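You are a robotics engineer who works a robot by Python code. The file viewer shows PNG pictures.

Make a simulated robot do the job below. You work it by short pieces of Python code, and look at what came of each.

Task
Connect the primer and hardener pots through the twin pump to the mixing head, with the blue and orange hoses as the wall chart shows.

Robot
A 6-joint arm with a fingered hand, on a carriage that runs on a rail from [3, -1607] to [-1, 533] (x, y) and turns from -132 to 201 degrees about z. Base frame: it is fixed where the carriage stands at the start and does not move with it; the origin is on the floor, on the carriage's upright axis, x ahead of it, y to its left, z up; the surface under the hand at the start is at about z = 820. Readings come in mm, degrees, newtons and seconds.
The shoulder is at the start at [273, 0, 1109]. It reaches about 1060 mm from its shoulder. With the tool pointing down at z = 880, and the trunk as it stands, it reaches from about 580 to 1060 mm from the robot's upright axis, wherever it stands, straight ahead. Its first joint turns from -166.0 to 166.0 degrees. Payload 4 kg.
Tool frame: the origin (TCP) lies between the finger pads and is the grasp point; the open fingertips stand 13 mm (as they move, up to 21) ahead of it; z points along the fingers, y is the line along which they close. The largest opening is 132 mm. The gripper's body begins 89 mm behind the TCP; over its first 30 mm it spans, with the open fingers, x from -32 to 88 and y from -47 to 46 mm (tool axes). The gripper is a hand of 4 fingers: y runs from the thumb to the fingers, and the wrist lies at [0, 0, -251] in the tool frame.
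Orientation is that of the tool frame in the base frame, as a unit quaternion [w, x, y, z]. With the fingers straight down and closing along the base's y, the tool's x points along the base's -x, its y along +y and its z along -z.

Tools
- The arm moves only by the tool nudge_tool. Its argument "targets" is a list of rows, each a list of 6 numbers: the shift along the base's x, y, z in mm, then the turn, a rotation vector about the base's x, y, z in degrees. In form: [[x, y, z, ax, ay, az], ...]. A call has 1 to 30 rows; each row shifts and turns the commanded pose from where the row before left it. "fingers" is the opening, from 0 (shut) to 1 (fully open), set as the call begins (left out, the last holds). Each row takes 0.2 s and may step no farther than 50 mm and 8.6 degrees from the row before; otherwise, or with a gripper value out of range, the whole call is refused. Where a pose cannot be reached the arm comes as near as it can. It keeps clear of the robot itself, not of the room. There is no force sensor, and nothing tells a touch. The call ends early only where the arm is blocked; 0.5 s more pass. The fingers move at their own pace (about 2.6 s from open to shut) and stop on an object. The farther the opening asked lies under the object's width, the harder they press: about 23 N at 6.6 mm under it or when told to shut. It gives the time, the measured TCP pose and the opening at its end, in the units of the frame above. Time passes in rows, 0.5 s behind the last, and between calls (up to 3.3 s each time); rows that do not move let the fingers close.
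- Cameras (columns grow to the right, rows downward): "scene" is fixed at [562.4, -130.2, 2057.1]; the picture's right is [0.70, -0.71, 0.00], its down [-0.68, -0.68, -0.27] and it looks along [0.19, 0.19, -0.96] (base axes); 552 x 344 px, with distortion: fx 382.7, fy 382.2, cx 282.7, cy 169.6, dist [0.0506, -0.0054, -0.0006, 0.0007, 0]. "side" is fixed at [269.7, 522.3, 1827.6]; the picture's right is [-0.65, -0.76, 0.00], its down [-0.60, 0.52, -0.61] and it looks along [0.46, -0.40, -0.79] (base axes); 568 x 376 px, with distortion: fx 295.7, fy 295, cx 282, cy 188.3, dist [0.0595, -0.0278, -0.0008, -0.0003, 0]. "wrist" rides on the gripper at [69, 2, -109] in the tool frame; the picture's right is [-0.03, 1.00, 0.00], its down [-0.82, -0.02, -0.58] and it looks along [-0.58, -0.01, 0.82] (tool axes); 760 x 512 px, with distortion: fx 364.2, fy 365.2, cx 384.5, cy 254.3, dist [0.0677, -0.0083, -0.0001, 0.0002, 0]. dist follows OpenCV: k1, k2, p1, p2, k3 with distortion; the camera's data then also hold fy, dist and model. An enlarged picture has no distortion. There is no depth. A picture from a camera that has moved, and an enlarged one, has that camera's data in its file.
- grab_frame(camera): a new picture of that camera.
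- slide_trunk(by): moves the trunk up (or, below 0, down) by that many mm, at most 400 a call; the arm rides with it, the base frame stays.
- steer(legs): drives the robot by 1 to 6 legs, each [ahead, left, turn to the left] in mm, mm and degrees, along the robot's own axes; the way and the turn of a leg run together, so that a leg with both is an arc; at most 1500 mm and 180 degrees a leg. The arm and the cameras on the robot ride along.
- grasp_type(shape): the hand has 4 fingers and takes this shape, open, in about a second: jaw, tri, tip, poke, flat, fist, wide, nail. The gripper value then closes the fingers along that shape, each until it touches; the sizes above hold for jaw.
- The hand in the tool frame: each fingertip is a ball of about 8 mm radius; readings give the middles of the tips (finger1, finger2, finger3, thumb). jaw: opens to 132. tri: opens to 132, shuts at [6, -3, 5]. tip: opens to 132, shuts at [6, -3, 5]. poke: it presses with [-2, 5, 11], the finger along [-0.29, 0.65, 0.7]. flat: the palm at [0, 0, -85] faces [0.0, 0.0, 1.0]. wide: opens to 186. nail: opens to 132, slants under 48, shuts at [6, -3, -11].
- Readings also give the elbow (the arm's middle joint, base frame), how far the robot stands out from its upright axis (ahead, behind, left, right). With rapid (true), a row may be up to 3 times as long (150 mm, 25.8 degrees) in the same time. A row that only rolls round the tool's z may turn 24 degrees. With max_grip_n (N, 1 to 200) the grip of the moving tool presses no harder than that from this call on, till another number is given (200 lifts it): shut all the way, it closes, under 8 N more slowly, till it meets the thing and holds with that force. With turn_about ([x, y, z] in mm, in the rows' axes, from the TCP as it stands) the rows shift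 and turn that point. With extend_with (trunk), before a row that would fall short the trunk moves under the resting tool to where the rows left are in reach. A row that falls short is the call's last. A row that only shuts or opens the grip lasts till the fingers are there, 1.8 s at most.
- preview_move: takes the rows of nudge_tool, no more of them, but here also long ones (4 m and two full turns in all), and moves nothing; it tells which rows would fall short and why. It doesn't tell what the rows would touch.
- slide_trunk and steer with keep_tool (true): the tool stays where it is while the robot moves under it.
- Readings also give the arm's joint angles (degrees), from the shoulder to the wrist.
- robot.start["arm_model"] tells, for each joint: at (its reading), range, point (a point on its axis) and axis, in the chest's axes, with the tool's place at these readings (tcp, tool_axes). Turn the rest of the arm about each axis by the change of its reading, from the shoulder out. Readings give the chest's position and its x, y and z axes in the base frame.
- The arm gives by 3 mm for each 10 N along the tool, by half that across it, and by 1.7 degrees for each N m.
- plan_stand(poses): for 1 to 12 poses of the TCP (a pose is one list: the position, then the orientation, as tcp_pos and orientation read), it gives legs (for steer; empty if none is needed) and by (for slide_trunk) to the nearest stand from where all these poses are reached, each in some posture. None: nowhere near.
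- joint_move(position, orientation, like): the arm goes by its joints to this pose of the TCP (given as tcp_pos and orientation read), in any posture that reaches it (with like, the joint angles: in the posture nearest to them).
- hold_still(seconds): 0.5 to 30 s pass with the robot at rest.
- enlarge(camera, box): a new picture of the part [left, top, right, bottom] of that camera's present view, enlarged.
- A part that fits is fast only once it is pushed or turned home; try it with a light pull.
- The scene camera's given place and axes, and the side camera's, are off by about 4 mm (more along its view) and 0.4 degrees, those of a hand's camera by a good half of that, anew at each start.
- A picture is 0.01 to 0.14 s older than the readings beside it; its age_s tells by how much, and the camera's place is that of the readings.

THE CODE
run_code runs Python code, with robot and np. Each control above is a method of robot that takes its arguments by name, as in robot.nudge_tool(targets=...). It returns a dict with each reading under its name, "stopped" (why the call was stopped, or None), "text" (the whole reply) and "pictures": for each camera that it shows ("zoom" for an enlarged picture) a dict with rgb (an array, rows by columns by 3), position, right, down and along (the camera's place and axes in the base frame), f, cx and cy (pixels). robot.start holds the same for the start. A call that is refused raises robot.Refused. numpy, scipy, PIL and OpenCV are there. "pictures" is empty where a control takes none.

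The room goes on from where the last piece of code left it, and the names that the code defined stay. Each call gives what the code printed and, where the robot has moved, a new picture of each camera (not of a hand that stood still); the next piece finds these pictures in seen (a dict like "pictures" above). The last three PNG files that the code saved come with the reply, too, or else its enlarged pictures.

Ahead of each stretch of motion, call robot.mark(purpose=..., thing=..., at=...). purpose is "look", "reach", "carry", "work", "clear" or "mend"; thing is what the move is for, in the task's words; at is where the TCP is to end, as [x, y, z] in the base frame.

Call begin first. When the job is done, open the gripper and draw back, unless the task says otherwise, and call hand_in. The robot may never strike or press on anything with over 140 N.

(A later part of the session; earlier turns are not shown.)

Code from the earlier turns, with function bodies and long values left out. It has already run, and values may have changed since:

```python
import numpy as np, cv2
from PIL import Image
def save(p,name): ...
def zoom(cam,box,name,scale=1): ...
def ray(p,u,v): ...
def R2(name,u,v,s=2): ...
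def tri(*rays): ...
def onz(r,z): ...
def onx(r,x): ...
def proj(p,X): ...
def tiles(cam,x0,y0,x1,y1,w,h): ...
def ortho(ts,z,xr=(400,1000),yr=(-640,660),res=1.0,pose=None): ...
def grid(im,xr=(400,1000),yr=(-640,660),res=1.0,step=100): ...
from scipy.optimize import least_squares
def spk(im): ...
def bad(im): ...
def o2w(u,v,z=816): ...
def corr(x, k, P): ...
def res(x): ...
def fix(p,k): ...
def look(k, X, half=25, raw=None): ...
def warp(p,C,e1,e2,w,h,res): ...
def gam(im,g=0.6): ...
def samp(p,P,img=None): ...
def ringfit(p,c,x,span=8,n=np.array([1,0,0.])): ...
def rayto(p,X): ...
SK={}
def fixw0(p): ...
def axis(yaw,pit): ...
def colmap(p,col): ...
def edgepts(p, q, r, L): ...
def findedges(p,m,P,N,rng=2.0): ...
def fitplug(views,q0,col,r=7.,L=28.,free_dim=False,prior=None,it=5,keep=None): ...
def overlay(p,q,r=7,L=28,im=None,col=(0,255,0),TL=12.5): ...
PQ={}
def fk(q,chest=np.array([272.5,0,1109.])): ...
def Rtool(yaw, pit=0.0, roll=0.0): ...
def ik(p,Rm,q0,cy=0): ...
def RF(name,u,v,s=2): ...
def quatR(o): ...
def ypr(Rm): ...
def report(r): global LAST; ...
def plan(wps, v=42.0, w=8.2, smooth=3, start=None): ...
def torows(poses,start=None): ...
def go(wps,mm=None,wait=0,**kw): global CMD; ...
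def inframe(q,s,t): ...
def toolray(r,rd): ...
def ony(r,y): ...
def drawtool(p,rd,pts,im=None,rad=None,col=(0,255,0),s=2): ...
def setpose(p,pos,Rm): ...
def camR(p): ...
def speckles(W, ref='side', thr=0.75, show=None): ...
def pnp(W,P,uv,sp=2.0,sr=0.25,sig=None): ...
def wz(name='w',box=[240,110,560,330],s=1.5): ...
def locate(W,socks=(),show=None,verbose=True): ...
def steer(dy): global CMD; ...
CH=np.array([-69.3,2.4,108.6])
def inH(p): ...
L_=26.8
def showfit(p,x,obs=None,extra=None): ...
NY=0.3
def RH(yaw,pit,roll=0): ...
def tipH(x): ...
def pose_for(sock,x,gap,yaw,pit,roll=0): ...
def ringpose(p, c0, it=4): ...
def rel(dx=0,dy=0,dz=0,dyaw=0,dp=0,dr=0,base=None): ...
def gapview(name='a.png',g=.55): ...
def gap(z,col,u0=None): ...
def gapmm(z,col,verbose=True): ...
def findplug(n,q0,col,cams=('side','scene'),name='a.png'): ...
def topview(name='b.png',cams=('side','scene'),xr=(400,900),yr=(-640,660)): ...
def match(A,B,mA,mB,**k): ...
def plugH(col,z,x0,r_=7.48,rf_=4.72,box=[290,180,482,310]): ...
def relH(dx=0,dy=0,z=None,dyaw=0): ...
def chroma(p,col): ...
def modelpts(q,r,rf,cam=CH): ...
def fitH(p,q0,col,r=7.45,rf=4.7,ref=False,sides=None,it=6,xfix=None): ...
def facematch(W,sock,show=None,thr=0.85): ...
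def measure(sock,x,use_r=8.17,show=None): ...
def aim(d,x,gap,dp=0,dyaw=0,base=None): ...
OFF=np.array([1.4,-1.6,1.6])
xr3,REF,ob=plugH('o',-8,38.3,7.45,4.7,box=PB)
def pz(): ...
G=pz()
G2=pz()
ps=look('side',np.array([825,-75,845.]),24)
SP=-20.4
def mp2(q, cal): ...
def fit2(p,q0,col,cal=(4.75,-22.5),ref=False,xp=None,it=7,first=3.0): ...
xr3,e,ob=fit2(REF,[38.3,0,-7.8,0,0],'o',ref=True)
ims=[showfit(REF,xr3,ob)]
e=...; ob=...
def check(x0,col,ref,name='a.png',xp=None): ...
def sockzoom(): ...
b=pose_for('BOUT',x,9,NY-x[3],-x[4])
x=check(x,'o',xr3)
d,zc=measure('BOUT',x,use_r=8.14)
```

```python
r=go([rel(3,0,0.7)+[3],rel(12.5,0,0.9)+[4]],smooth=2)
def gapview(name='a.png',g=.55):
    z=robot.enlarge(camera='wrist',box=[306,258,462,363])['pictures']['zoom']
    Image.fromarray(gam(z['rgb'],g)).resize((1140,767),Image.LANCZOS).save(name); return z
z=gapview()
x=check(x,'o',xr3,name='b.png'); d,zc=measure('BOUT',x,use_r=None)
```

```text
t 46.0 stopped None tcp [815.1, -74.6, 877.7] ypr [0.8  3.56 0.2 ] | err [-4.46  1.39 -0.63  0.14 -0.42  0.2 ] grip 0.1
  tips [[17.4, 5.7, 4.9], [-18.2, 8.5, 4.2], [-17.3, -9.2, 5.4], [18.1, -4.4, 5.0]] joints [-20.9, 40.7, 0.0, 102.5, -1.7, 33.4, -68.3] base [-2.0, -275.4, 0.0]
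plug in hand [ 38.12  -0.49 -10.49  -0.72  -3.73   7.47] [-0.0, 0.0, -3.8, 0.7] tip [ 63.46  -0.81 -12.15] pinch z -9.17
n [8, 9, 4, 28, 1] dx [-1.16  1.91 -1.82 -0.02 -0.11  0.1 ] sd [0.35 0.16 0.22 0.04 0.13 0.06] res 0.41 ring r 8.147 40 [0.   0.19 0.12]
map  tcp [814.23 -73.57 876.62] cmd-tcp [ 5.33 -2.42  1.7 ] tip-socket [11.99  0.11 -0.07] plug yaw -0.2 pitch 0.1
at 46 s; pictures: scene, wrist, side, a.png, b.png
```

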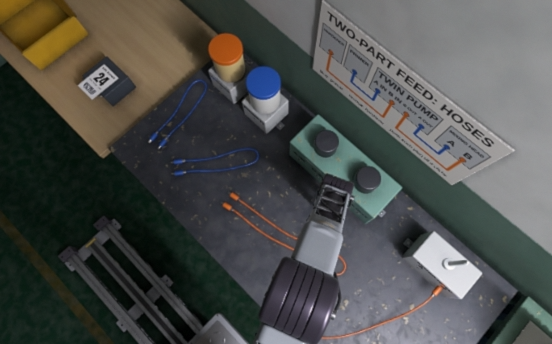

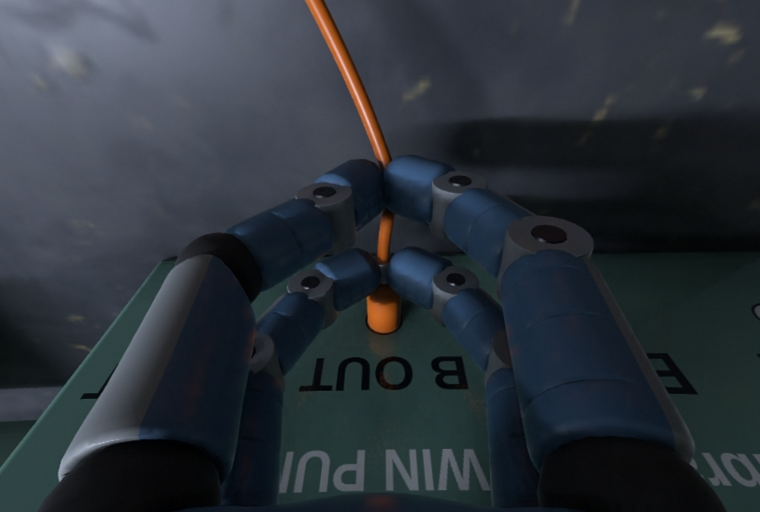

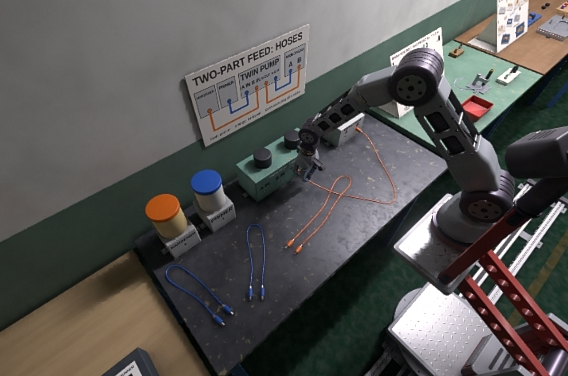

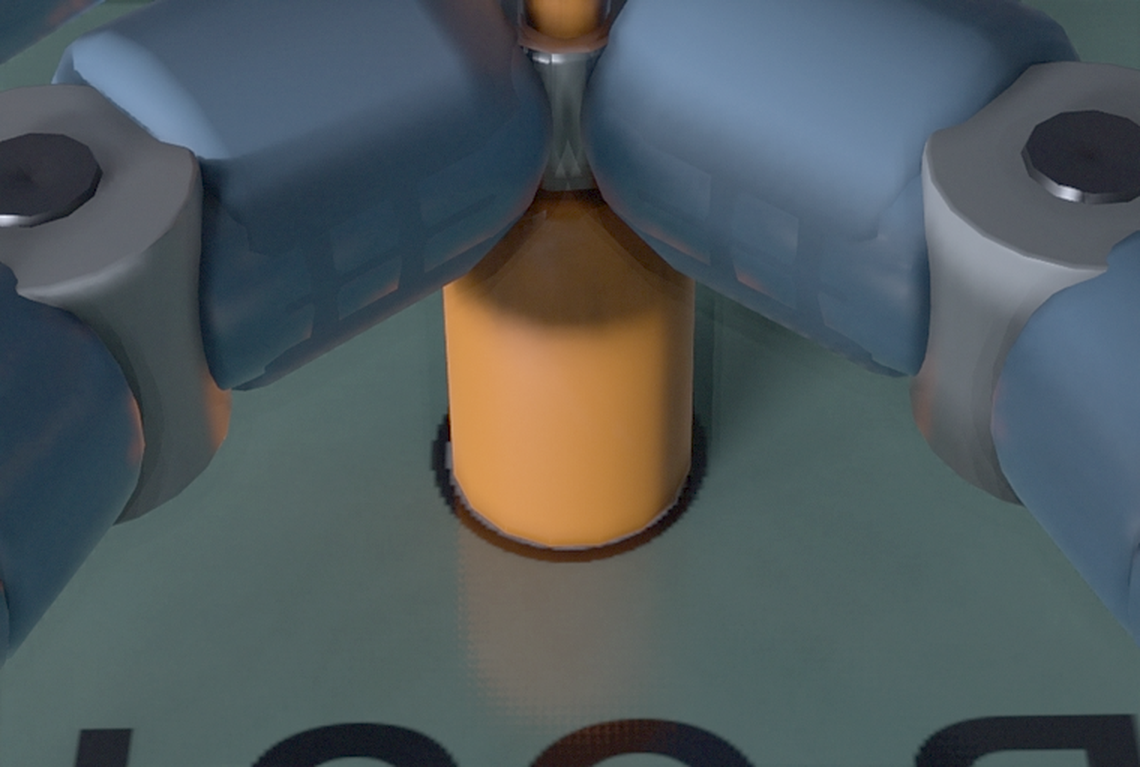

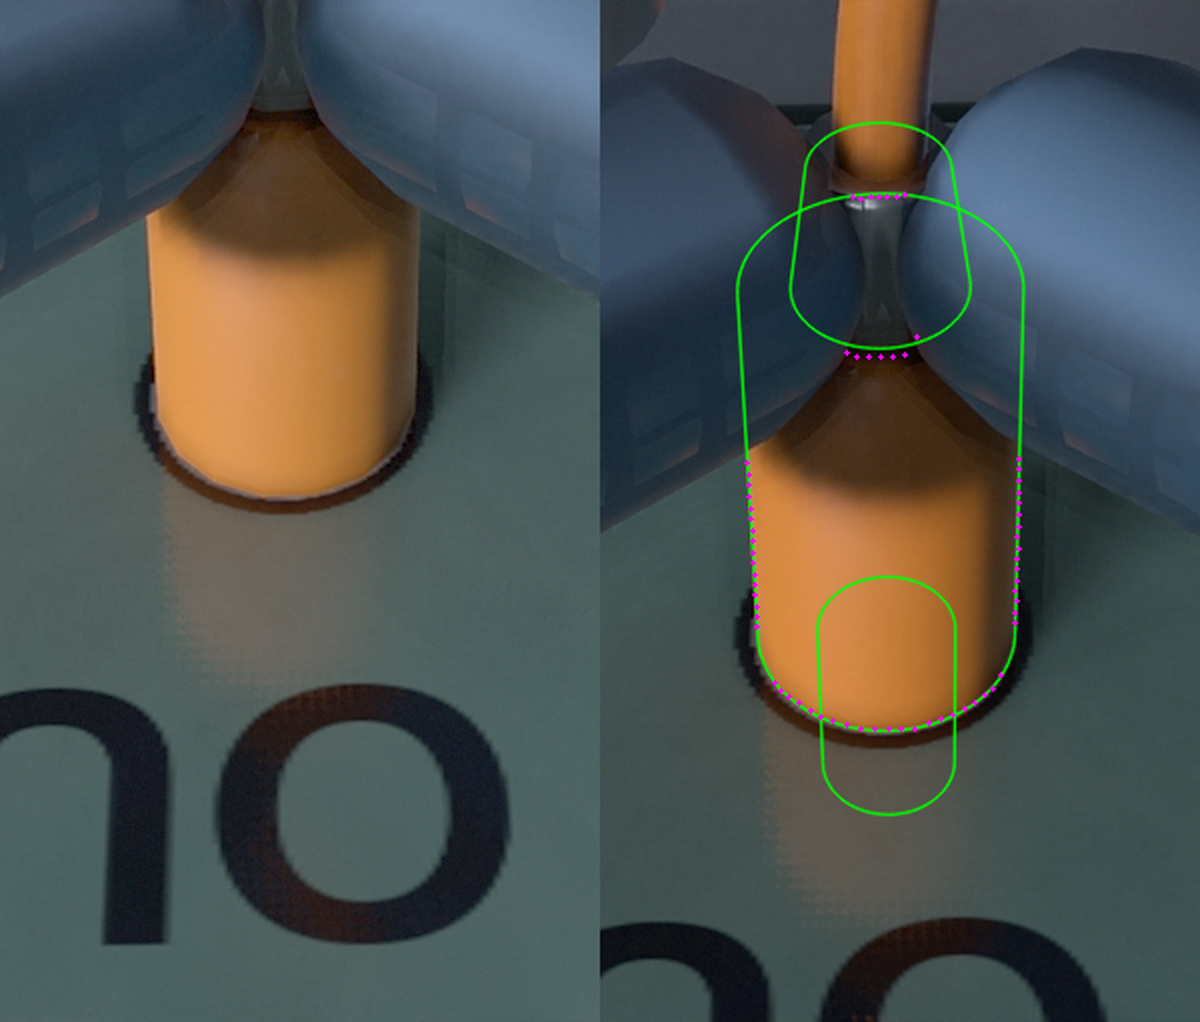

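```python
r=go([rel(-6.5,0,0)+[3.5]],smooth=1)
z=gapview()
x=check(x,'o',xr3,name='b.png'); d,zc=measure('BOUT',x,use_r=None)
findplug('P1a',PQ['P1a'][:5],'o',name='c.png')
```

```text
t 46.9 stopped None tcp [813.7, -76.0, 878.2] ypr [0.79 4.02 0.32] | err [ 0.64  0.02 -0.13  0.13  0.04  0.32] grip 0.1
  tips [[17.4, 5.7, 4.9], [-18.2, 6.5, 3.0], [-18.1, -6.7, 4.1], [18.1, -4.4, 5.0]] joints [-21.0, 40.2, 0.0, 103.3, -1.9, 32.6, -68.2] base [-1.9, -275.4, 0.0]
plug in hand [ 38.15  -0.32 -11.77  -0.88  -1.38   7.42] [-0.0, 0.0, -0.2] tip [ 63.54  -0.71 -12.38] pinch z -11.27
n [8, 9, 4, 28, 1] dx [-2.78  1.8  -1.74 -0.04 -0.07  0.1 ] sd [0.35 0.16 0.23 0.04 0.13 0.06] res 0.37 ring r 8.149 41 [0.   0.19 0.11]
map  tcp [812.94 -73.79 877.29] cmd-tcp [ 0.12 -2.23  1.04] tip-socket [10.86  0.1   0.96] plug yaw -0.3 pitch 2.9
P1a [636.67 166.02 825.49 100.24   2.68] 0.1
at 47 s; pictures: scene, wrist, side, a.png, b.png, c.png
```

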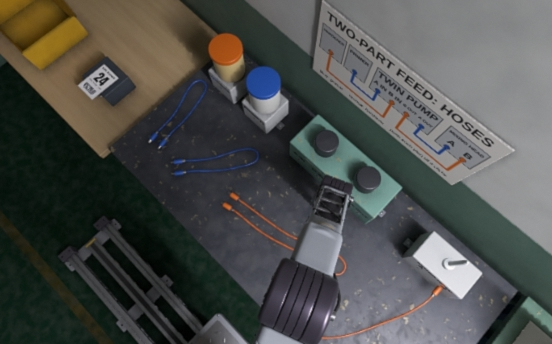

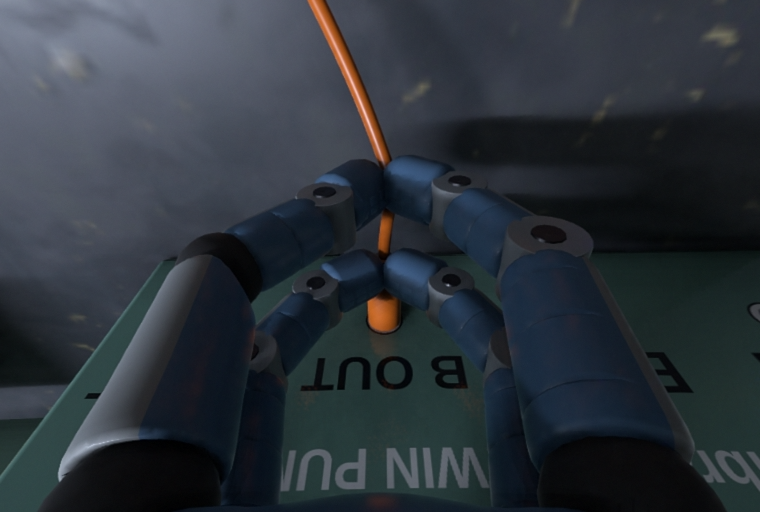

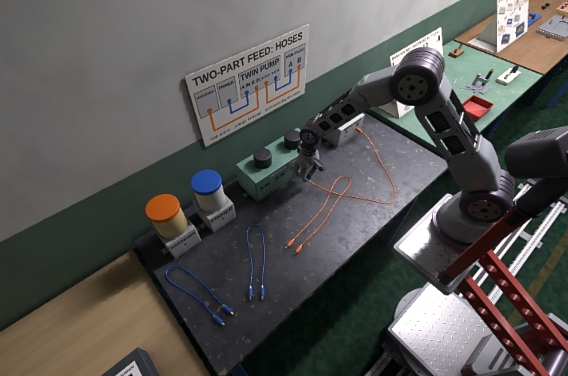

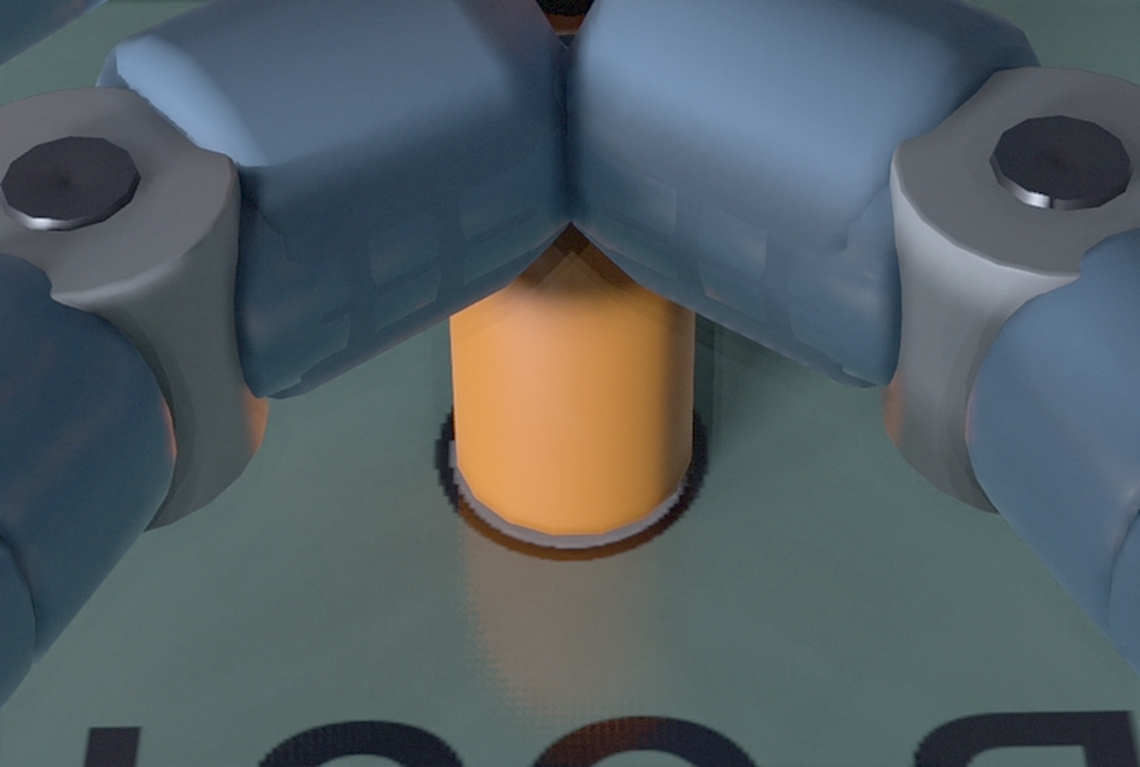

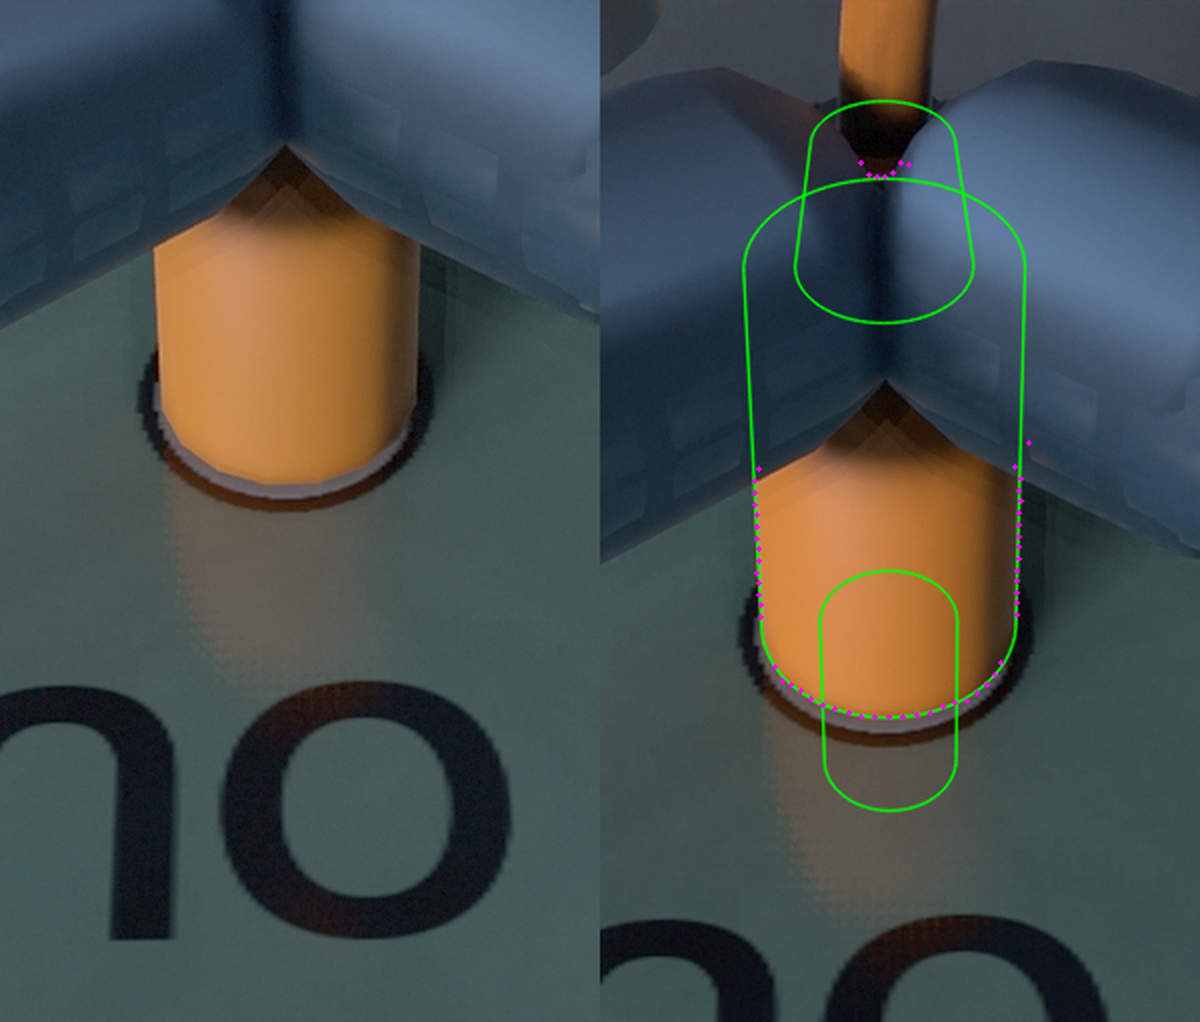

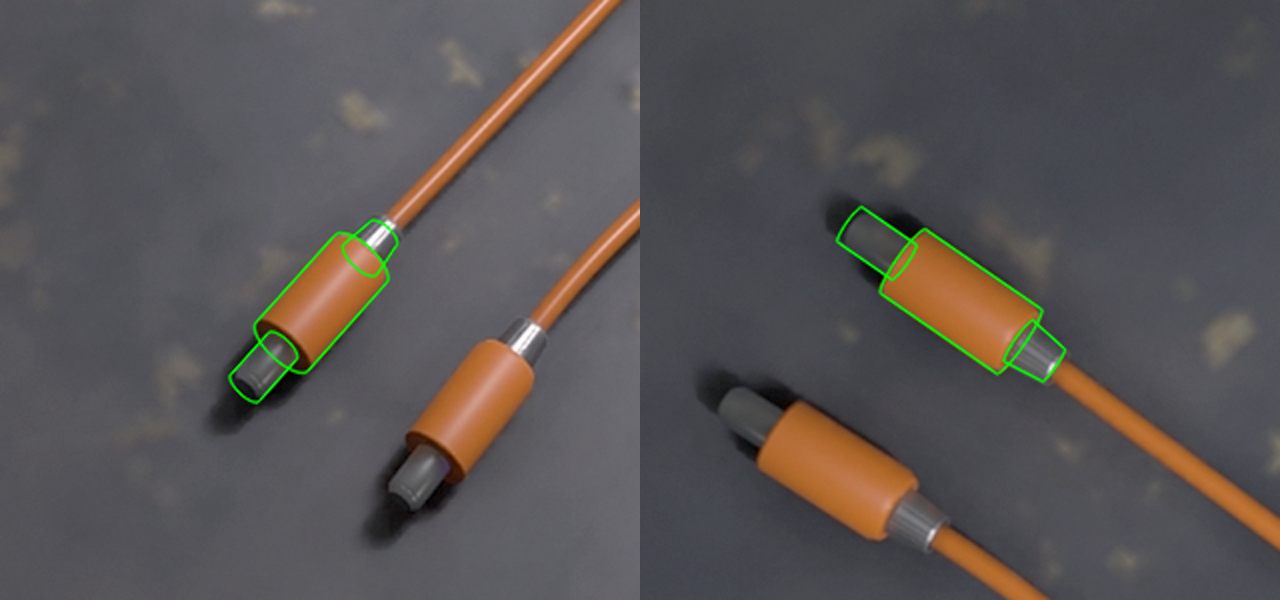

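```python
robot.mark(purpose='clear',thing='orange hose plug in pump B OUT',at=[800.,-60.,930.])
r=go([],mm=21,wait=2)
z=gapview()
ps=look('side',SK['BOUT']+[-25,0,0],24); Image.fromarray(gam(ps['rgb'],.6)).resize((1136,754),Image.LANCZOS).save('b.png')
```

```text
t 48.0 stopped None tcp [812.7, -75.7, 876.6] ypr [0.79 3.9  0.32] | err [-0.36  0.32 -1.73  0.13 -0.08  0.32] grip 21.3
  tips [[17.6, 18.8, 5.4], [-17.2, 18.5, 5.5], [-18.2, -18.7, 4.7], [19.7, -19.0, 5.8]] joints [-21.0, 40.3, 0.0, 103.3, -1.8, 32.6, -68.2] base [-1.9, -275.4, 0.0]
at 48 s; pictures: scene, wrist, side, a.png, b.png
```

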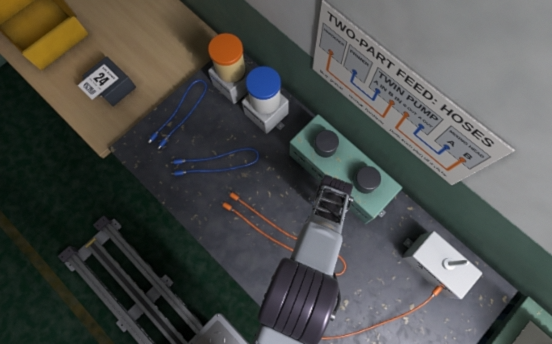

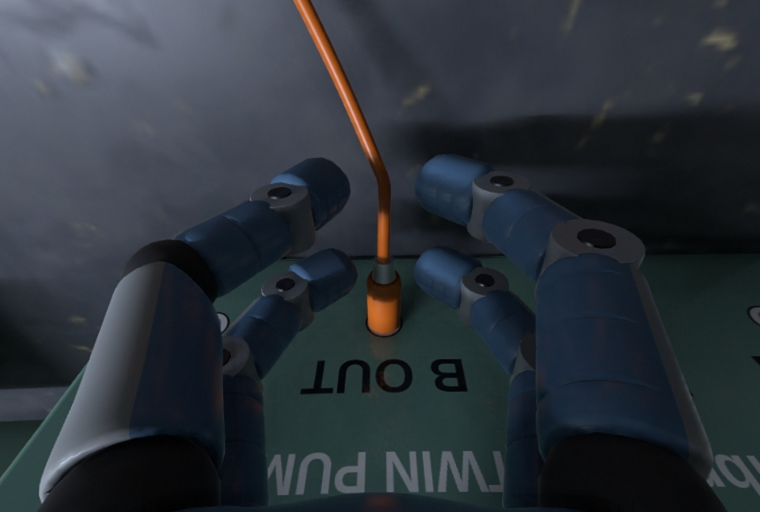

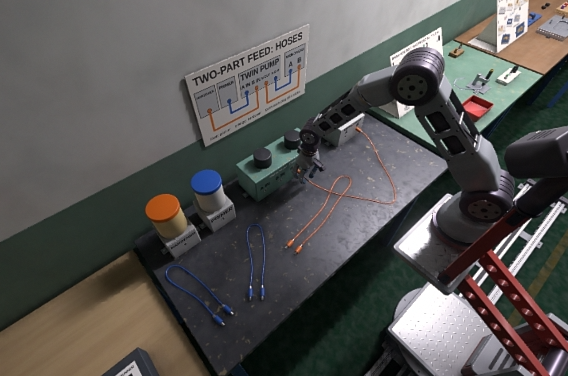

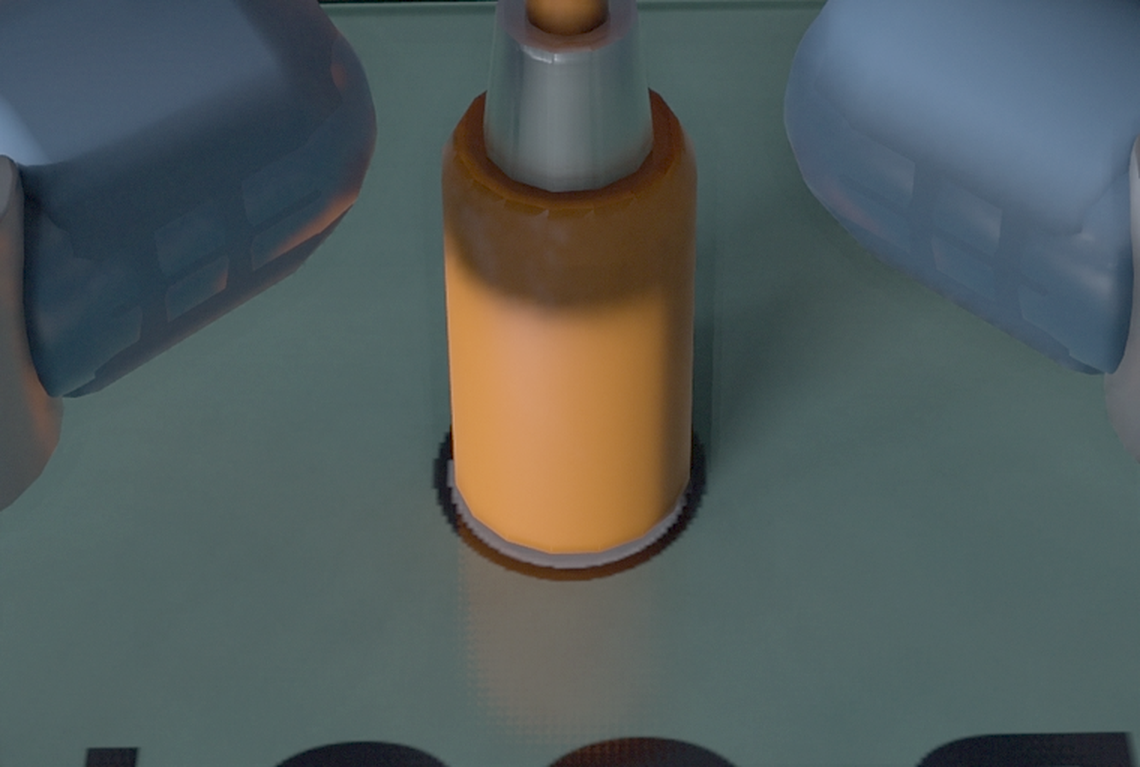

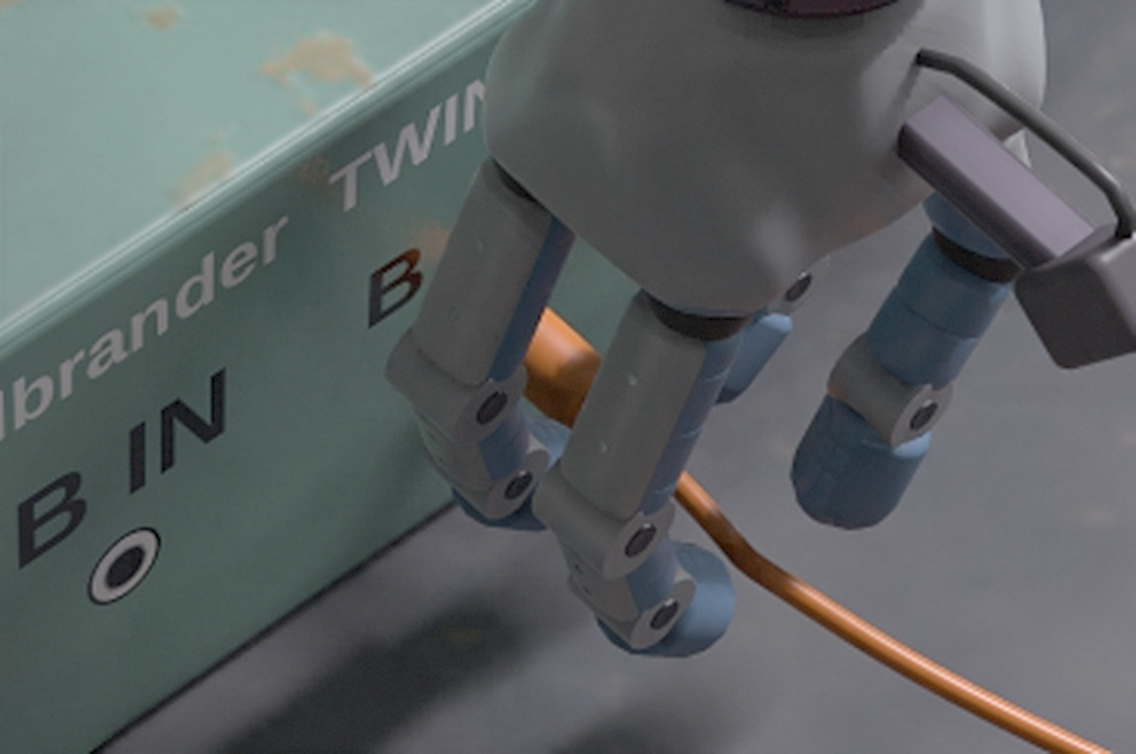

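```python
robot.mark(purpose='mend',thing='orange hose plug in pump B OUT',at=[816.,-75.,874.])
r=go([rel(0,0,-3.7)+[2]],mm=1.5,wait=4,smooth=1)
z=gapview('c.png')
r=go([rel(5.5,0,0)+[3]],smooth=1)
z=gapview(); wz('w3',[240,150,560,370]);
```

```text
t 49.7 stopped None tcp [812.3, -74.7, 874.6] ypr [0.91 3.9  0.31] | err [-0.76  1.32 -0.03  0.25 -0.08  0.31] grip 0.0
  tips [[18.0, 6.7, 7.1], [-18.1, 8.7, 5.5], [-18.1, -9.9, 4.2], [19.0, -4.7, 6.4]] joints [-21.0, 40.6, 0.0, 103.3, -1.8, 32.2, -68.2] base [-1.9, -275.4, 0.0]
t 50.6 stopped None tcp [813.2, -75.1, 874.3] ypr [0.91 3.79 0.31] | err [-5.36  0.89 -0.33  0.25 -0.19  0.31] grip 0.0
  tips [[18.4, 6.1, 6.4], [-17.9, 8.1, 4.3], [-18.1, -9.9, 4.2], [19.1, -2.9, 5.1]] joints [-20.9, 40.9, 0.0, 102.8, -1.8, 32.8, -68.3] base [-2.0, -275.4, 0.0]
w3 (511, 760, 3) 853.5 345.0 242.2
at 51 s; pictures: scene, wrist, side, c.png, a.png, w3.png
```

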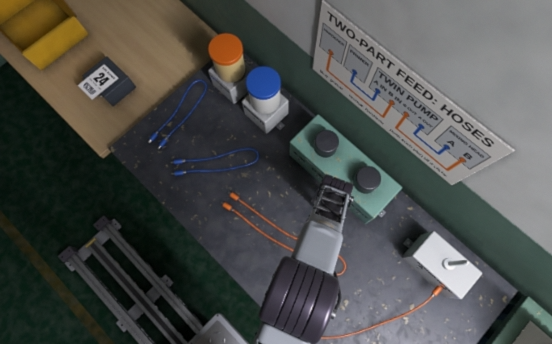

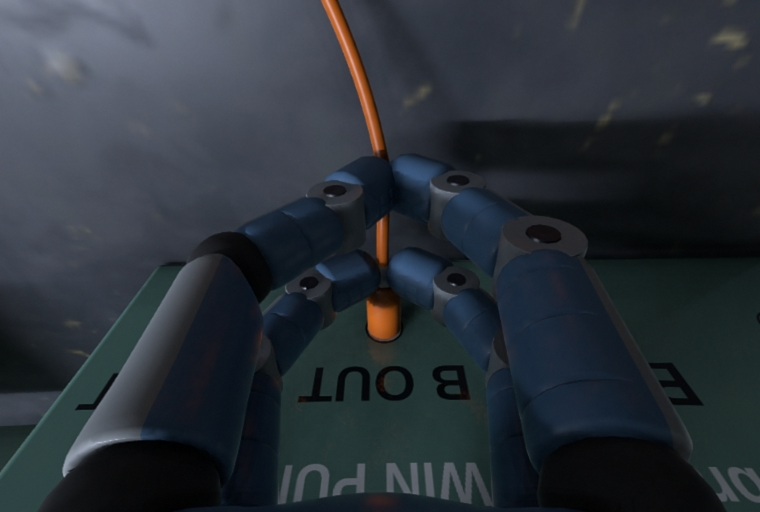

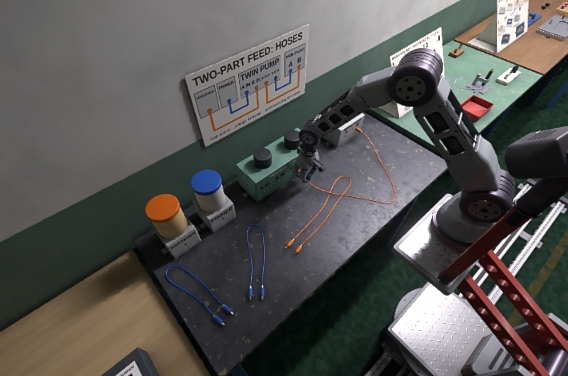

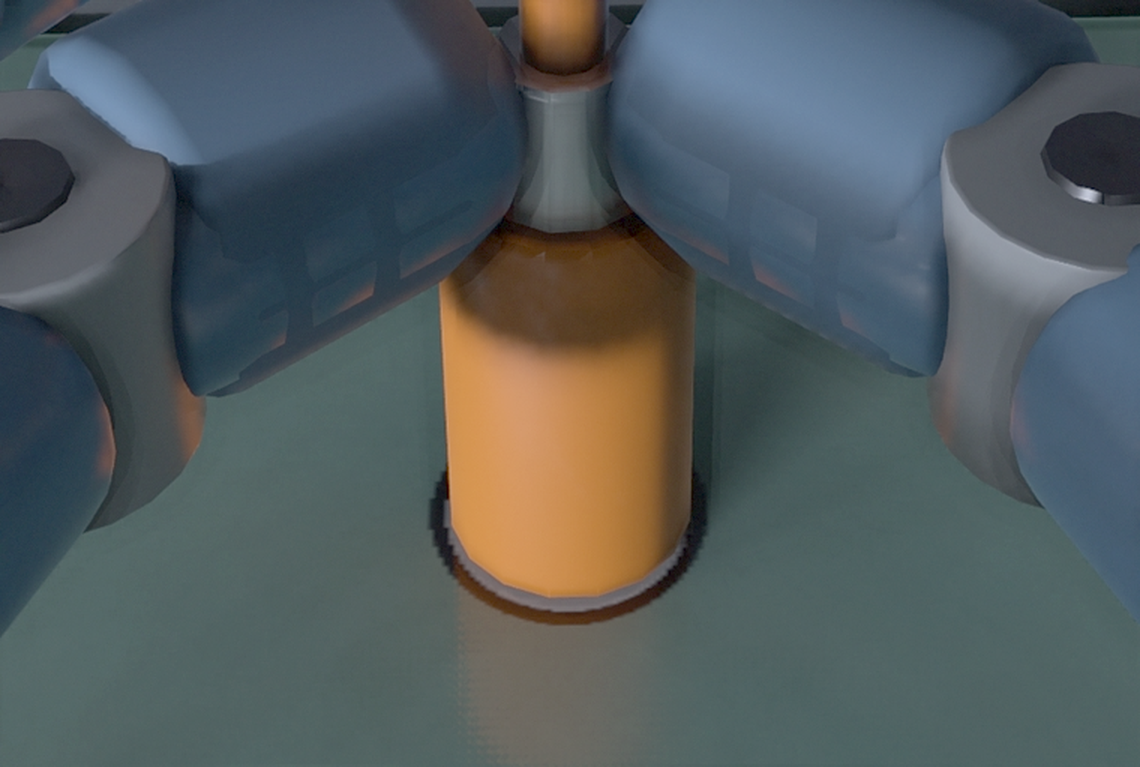

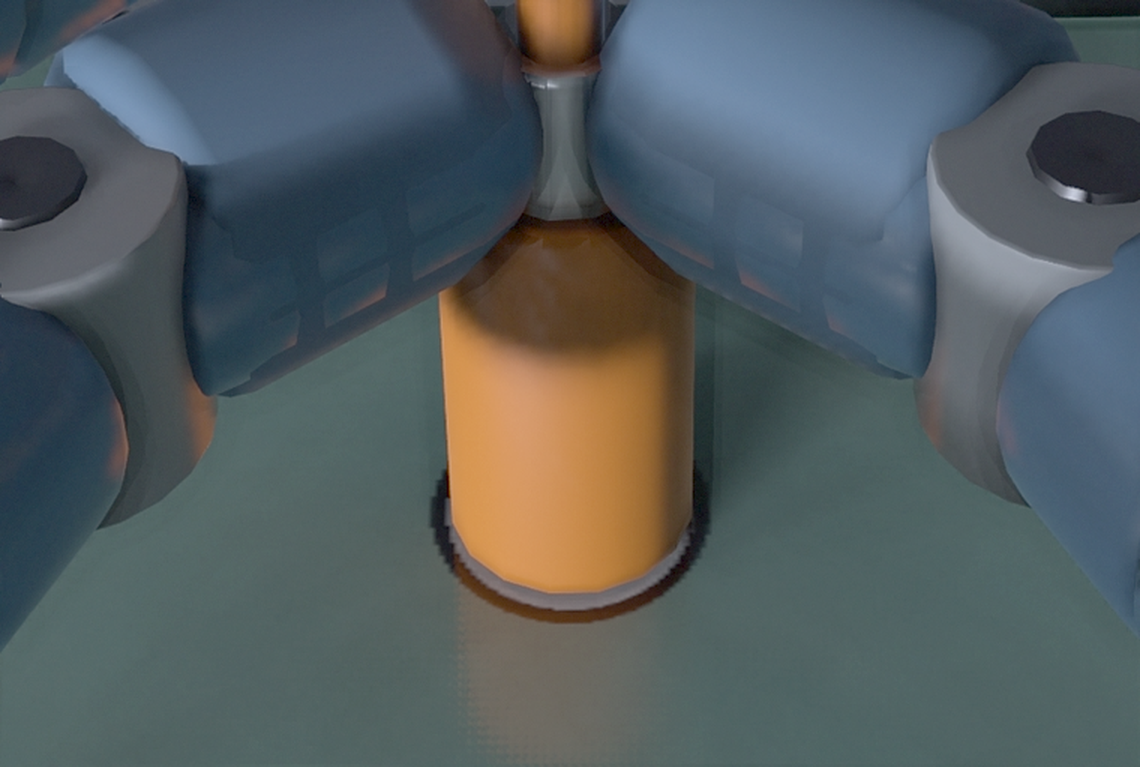

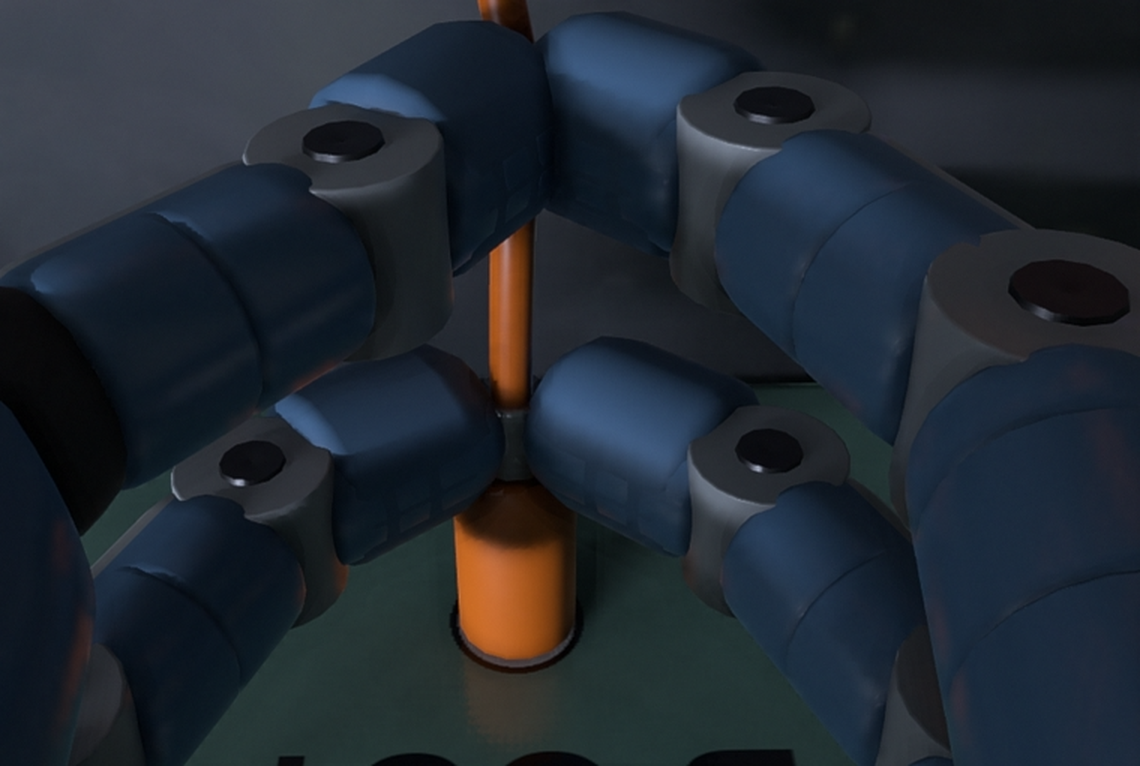

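```python
p=pz(); x,e,ob=fit2(p,[38,0,-7.5,0,-1],'o',xr3[6:],xp=17.6); print(x,e,'pinch z',x[2]+SP*axis(x[3],x[4])[2])
d,zc=measure('BOUT',x,use_r=None)
Image.fromarray(showfit(p,x,ob)).resize((600,1022),Image.LANCZOS).save('a.png')
```

```text
[ 37.99  -0.46  -7.02  -0.45  -1.29   7.42   4.83 -21.4 ] [0.0, 0.1, -3.9, 1.9] pinch z -6.564981871122222
n [7, 8, 3, 18, 1] dx [-1.76  1.19 -1.93 -0.04  0.1   0.07] sd [0.41 0.18 0.24 0.04 0.15 0.06] res 0.26 ring r 8.145 42 [0.   0.18 0.1 ]
map  tcp [813.2  -73.79 873.01] cmd-tcp [ 5.36 -2.2   1.61] tip-socket [10.58  0.14  0.81] plug yaw 0.1 pitch 2.4
at 51 s; pictures: a.png
```

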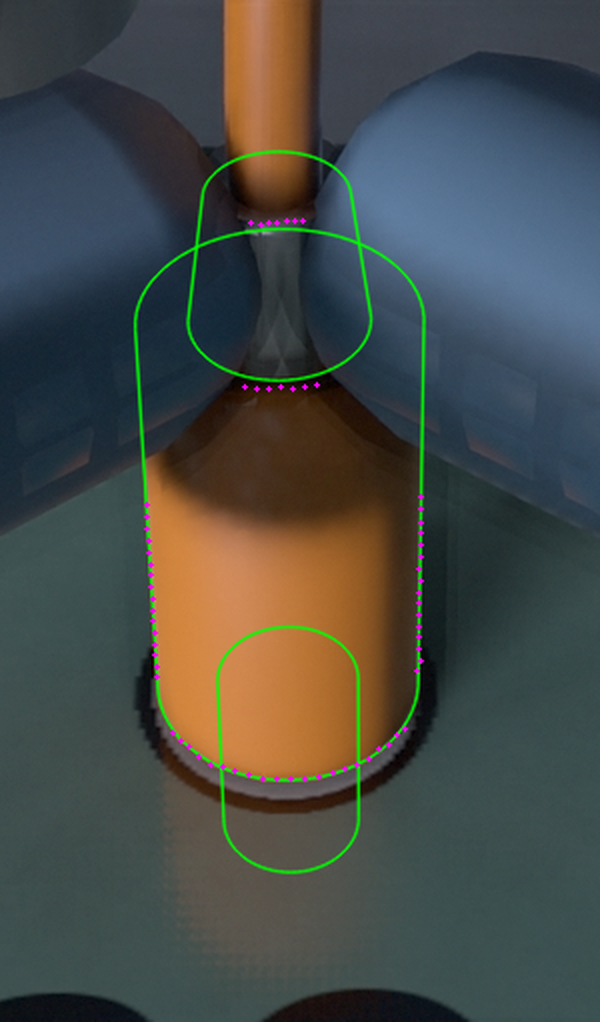

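```python
r=go([rel(0.8,0,2.2)+[1.5]],smooth=1)
z=gapview()
p=pz(); x,e,ob=fit2(p,x,'o',xr3[6:],xp=17.6); print(x,e,'pinch z',x[2]+SP*axis(x[3],x[4])[2])
d,zc=measure('BOUT',x,use_r=None)
```

```text
t 51.3 stopped None tcp [814.1, -75.9, 874.0] ypr [1.03 3.67 0.2 ] | err [-5.26  0.09 -2.83  0.37 -0.31  0.2 ] grip 0.0
  tips [[17.7, 6.8, 6.5], [-17.9, 8.1, 4.3], [-17.8, -9.4, 4.1], [18.8, -0.4, 6.1]] joints [-20.9, 40.8, 0.0, 102.7, -1.7, 33.1, -68.5] base [-1.9, -275.4, 0.0]
[ 37.98  -0.28  -7.78   0.09  -2.41   7.42   4.83 -21.4 ] [-0.1, 0.2, -3.8, 1.2] pinch z -6.925844868215421
n [8, 8, 4, 20, 1] dx [-1.04  1.22 -1.46 -0.08 -0.04  0.07] sd [0.38 0.17 0.24 0.04 0.14 0.06] res 0.32 ring r 8.145 42 [0.   0.16 0.12]
map  tcp [813.33 -74.17 874.19] cmd-tcp [ 6.03 -1.82  2.64] tip-socket [10.77  0.19  0.72] plug yaw 0.7 pitch 1.3
at 51 s; pictures: scene, wrist, side, a.png
```

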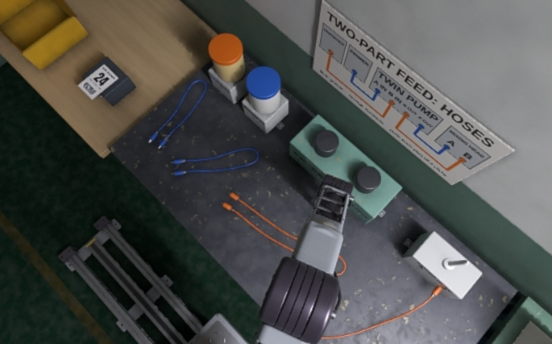

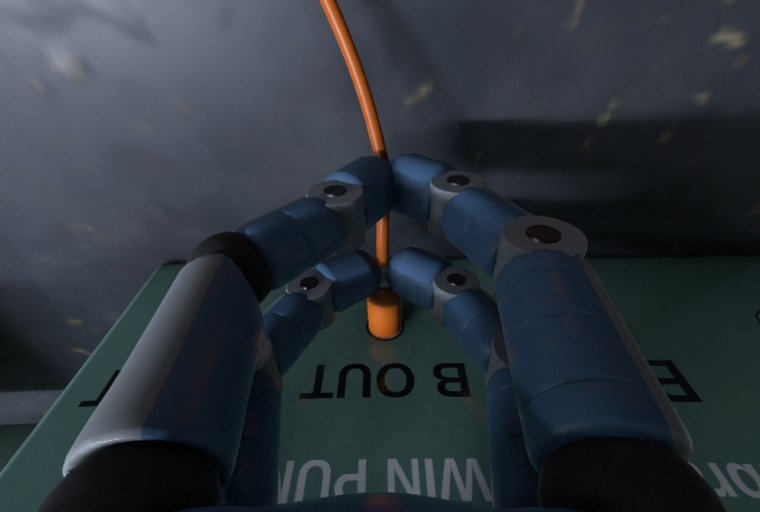

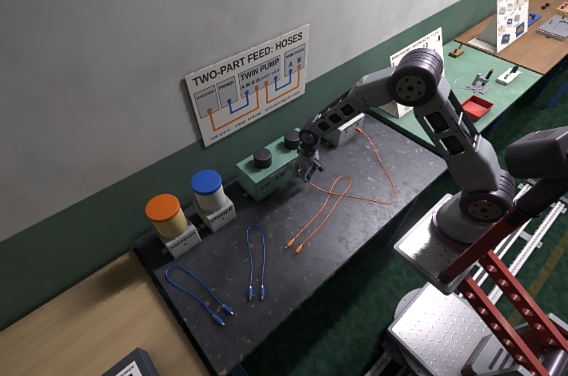

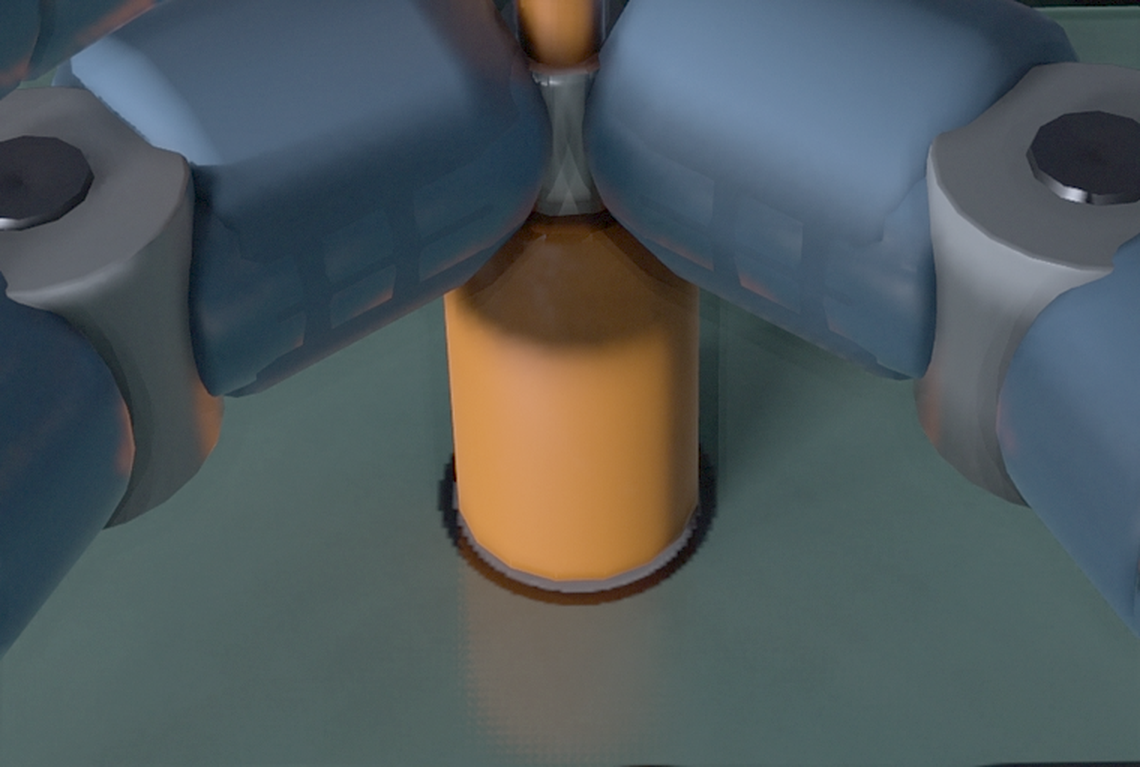

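```python
r=go([rel(3,0,0)+[3]],smooth=1)
z=gapview()
p=pz(); x,e,ob=fit2(p,x,'o',xr3[6:],xp=17.5); print(x,e,'pinch z',x[2]+SP*axis(x[3],x[4])[2])
d,zc=measure('BOUT',x,use_r=None)
```

```text
t 51.9 stopped None tcp [814.6, -75.8, 874.1] ypr [0.91 3.21 0.32] | err [-7.76  0.17 -2.73  0.25 -0.77  0.32] grip 0.0
  tips [[17.7, 6.8, 6.5], [-17.9, 8.1, 4.3], [-17.8, -9.4, 4.1], [18.8, -0.4, 6.1]] joints [-20.8, 41.0, 0.0, 102.4, -1.6, 33.5, -68.6] base [-2.0, -275.4, 0.0]
[ 37.89  -0.35  -7.93  -0.05  -2.04   7.42   4.83 -21.4 ] [-0.0, -0.0, -3.8, 0.9] pinch z -7.20950571870926
n [7, 8, 3, 20, 1] dx [-1.65  1.22 -1.36 -0.11  0.05  0.01] sd [0.38 0.16 0.23 0.04 0.14 0.06] res 0.2 ring r 8.148 41 [0.   0.18 0.11]
map  tcp [813.74 -74.03 874.35] cmd-tcp [ 8.62 -1.94  2.48] tip-socket [11.06  0.19  0.6 ] plug yaw 0.6 pitch 1.4
at 52 s; pictures: scene, wrist, side, a.png
```

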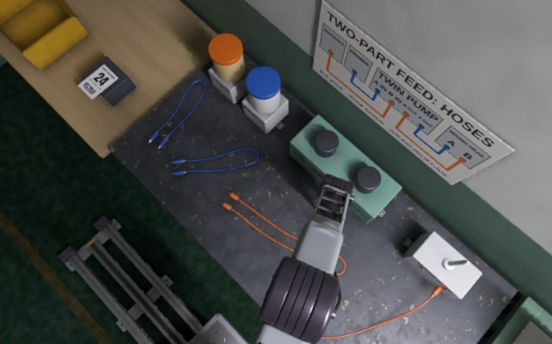

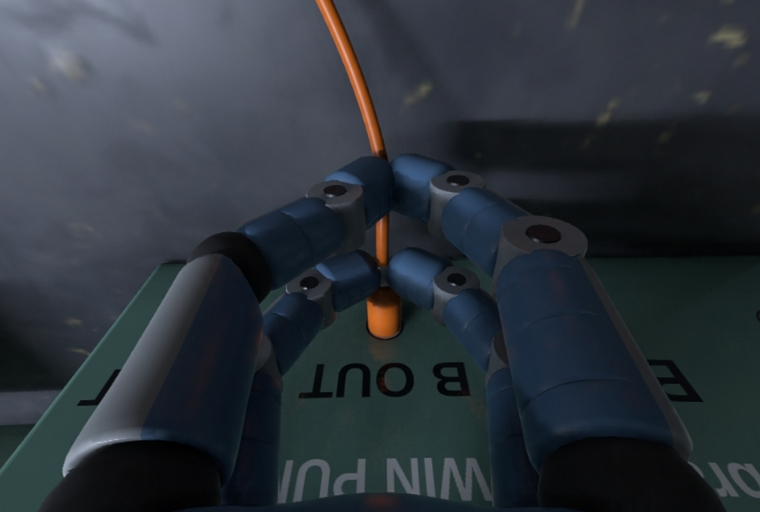

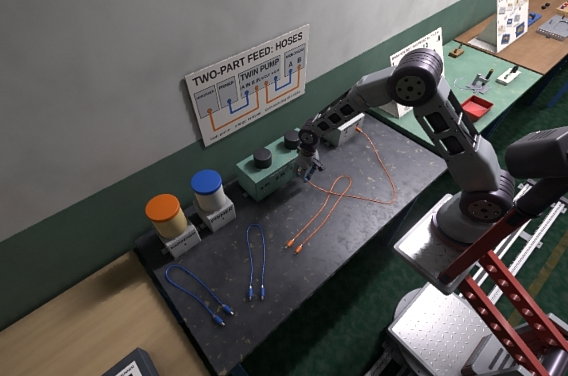

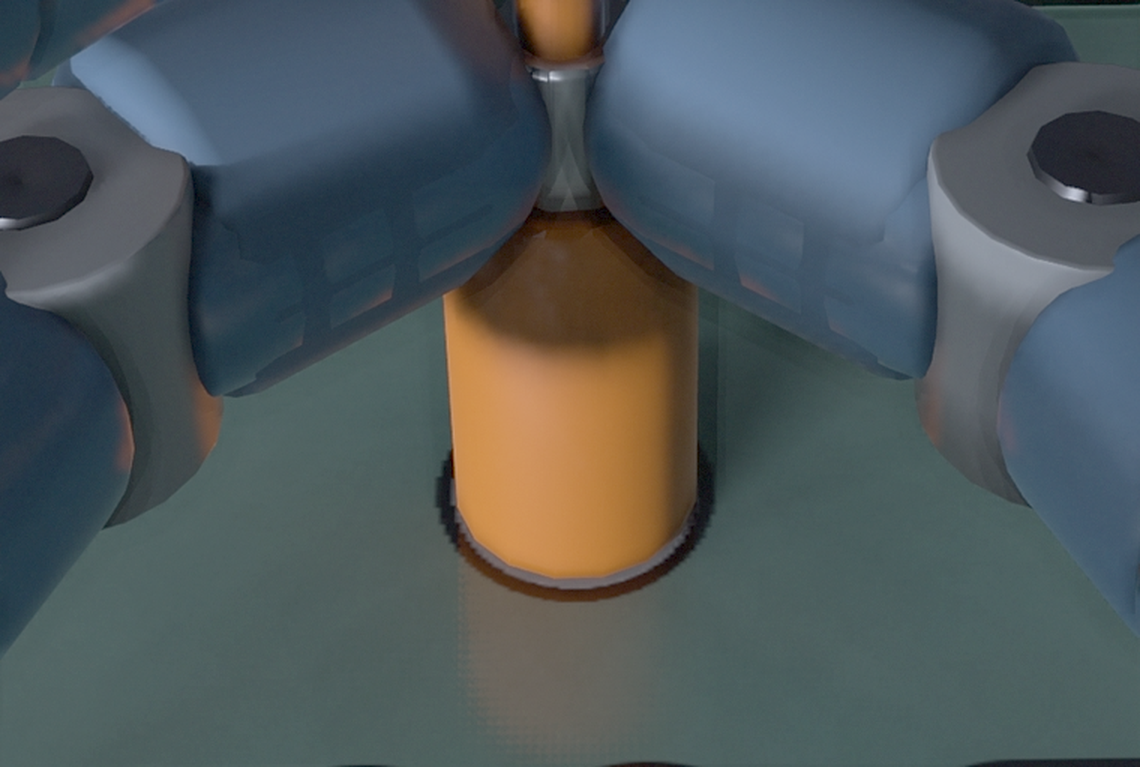

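```python
r=go([rel(-9.8,0,-0.8)+[4]],smooth=1)
z=gapview()
p=pz(); x,e,ob=fit2(p,x,'o',xr3[6:],xp=18.2); print(x,e,'pinch z',x[2]+SP*axis(x[3],x[4])[2])
d,zc=measure('BOUT',x,use_r=None)
```

```text
t 53.0 stopped None tcp [812.6, -75.8, 875.9] ypr [0.9  4.13 0.43] | err [ 0.04  0.22 -0.13  0.24  0.15  0.43] grip 0.0
  tips [[17.7, 6.8, 6.5], [-17.7, 8.7, 5.2], [-17.6, -10.0, 4.8], [18.8, -0.4, 6.1]] joints [-21.0, 40.3, 0.0, 103.4, -1.9, 32.3, -68.2] base [-1.9, -275.4, 0.0]
[ 38.54  -0.33  -8.46  -0.27  -4.24   7.38   4.83 -21.4 ] [-0.0, 0.1, -3.2, 1.8] pinch z -6.956320188142016
n [7, 8, 3, 24, 1] dx [-2.    0.66 -0.76 -0.1   0.16  0.06] sd [0.39 0.17 0.25 0.04 0.15 0.06] res 0.33 ring r 8.129 40 [0.   0.13 0.12]
map  tcp [812.08 -74.02 875.39] cmd-tcp [ 0.48 -2.    0.63] tip-socket [10.17  0.1   0.97] plug yaw 0.3 pitch -0.0
at 53 s; pictures: scene, wrist, side, a.png
```

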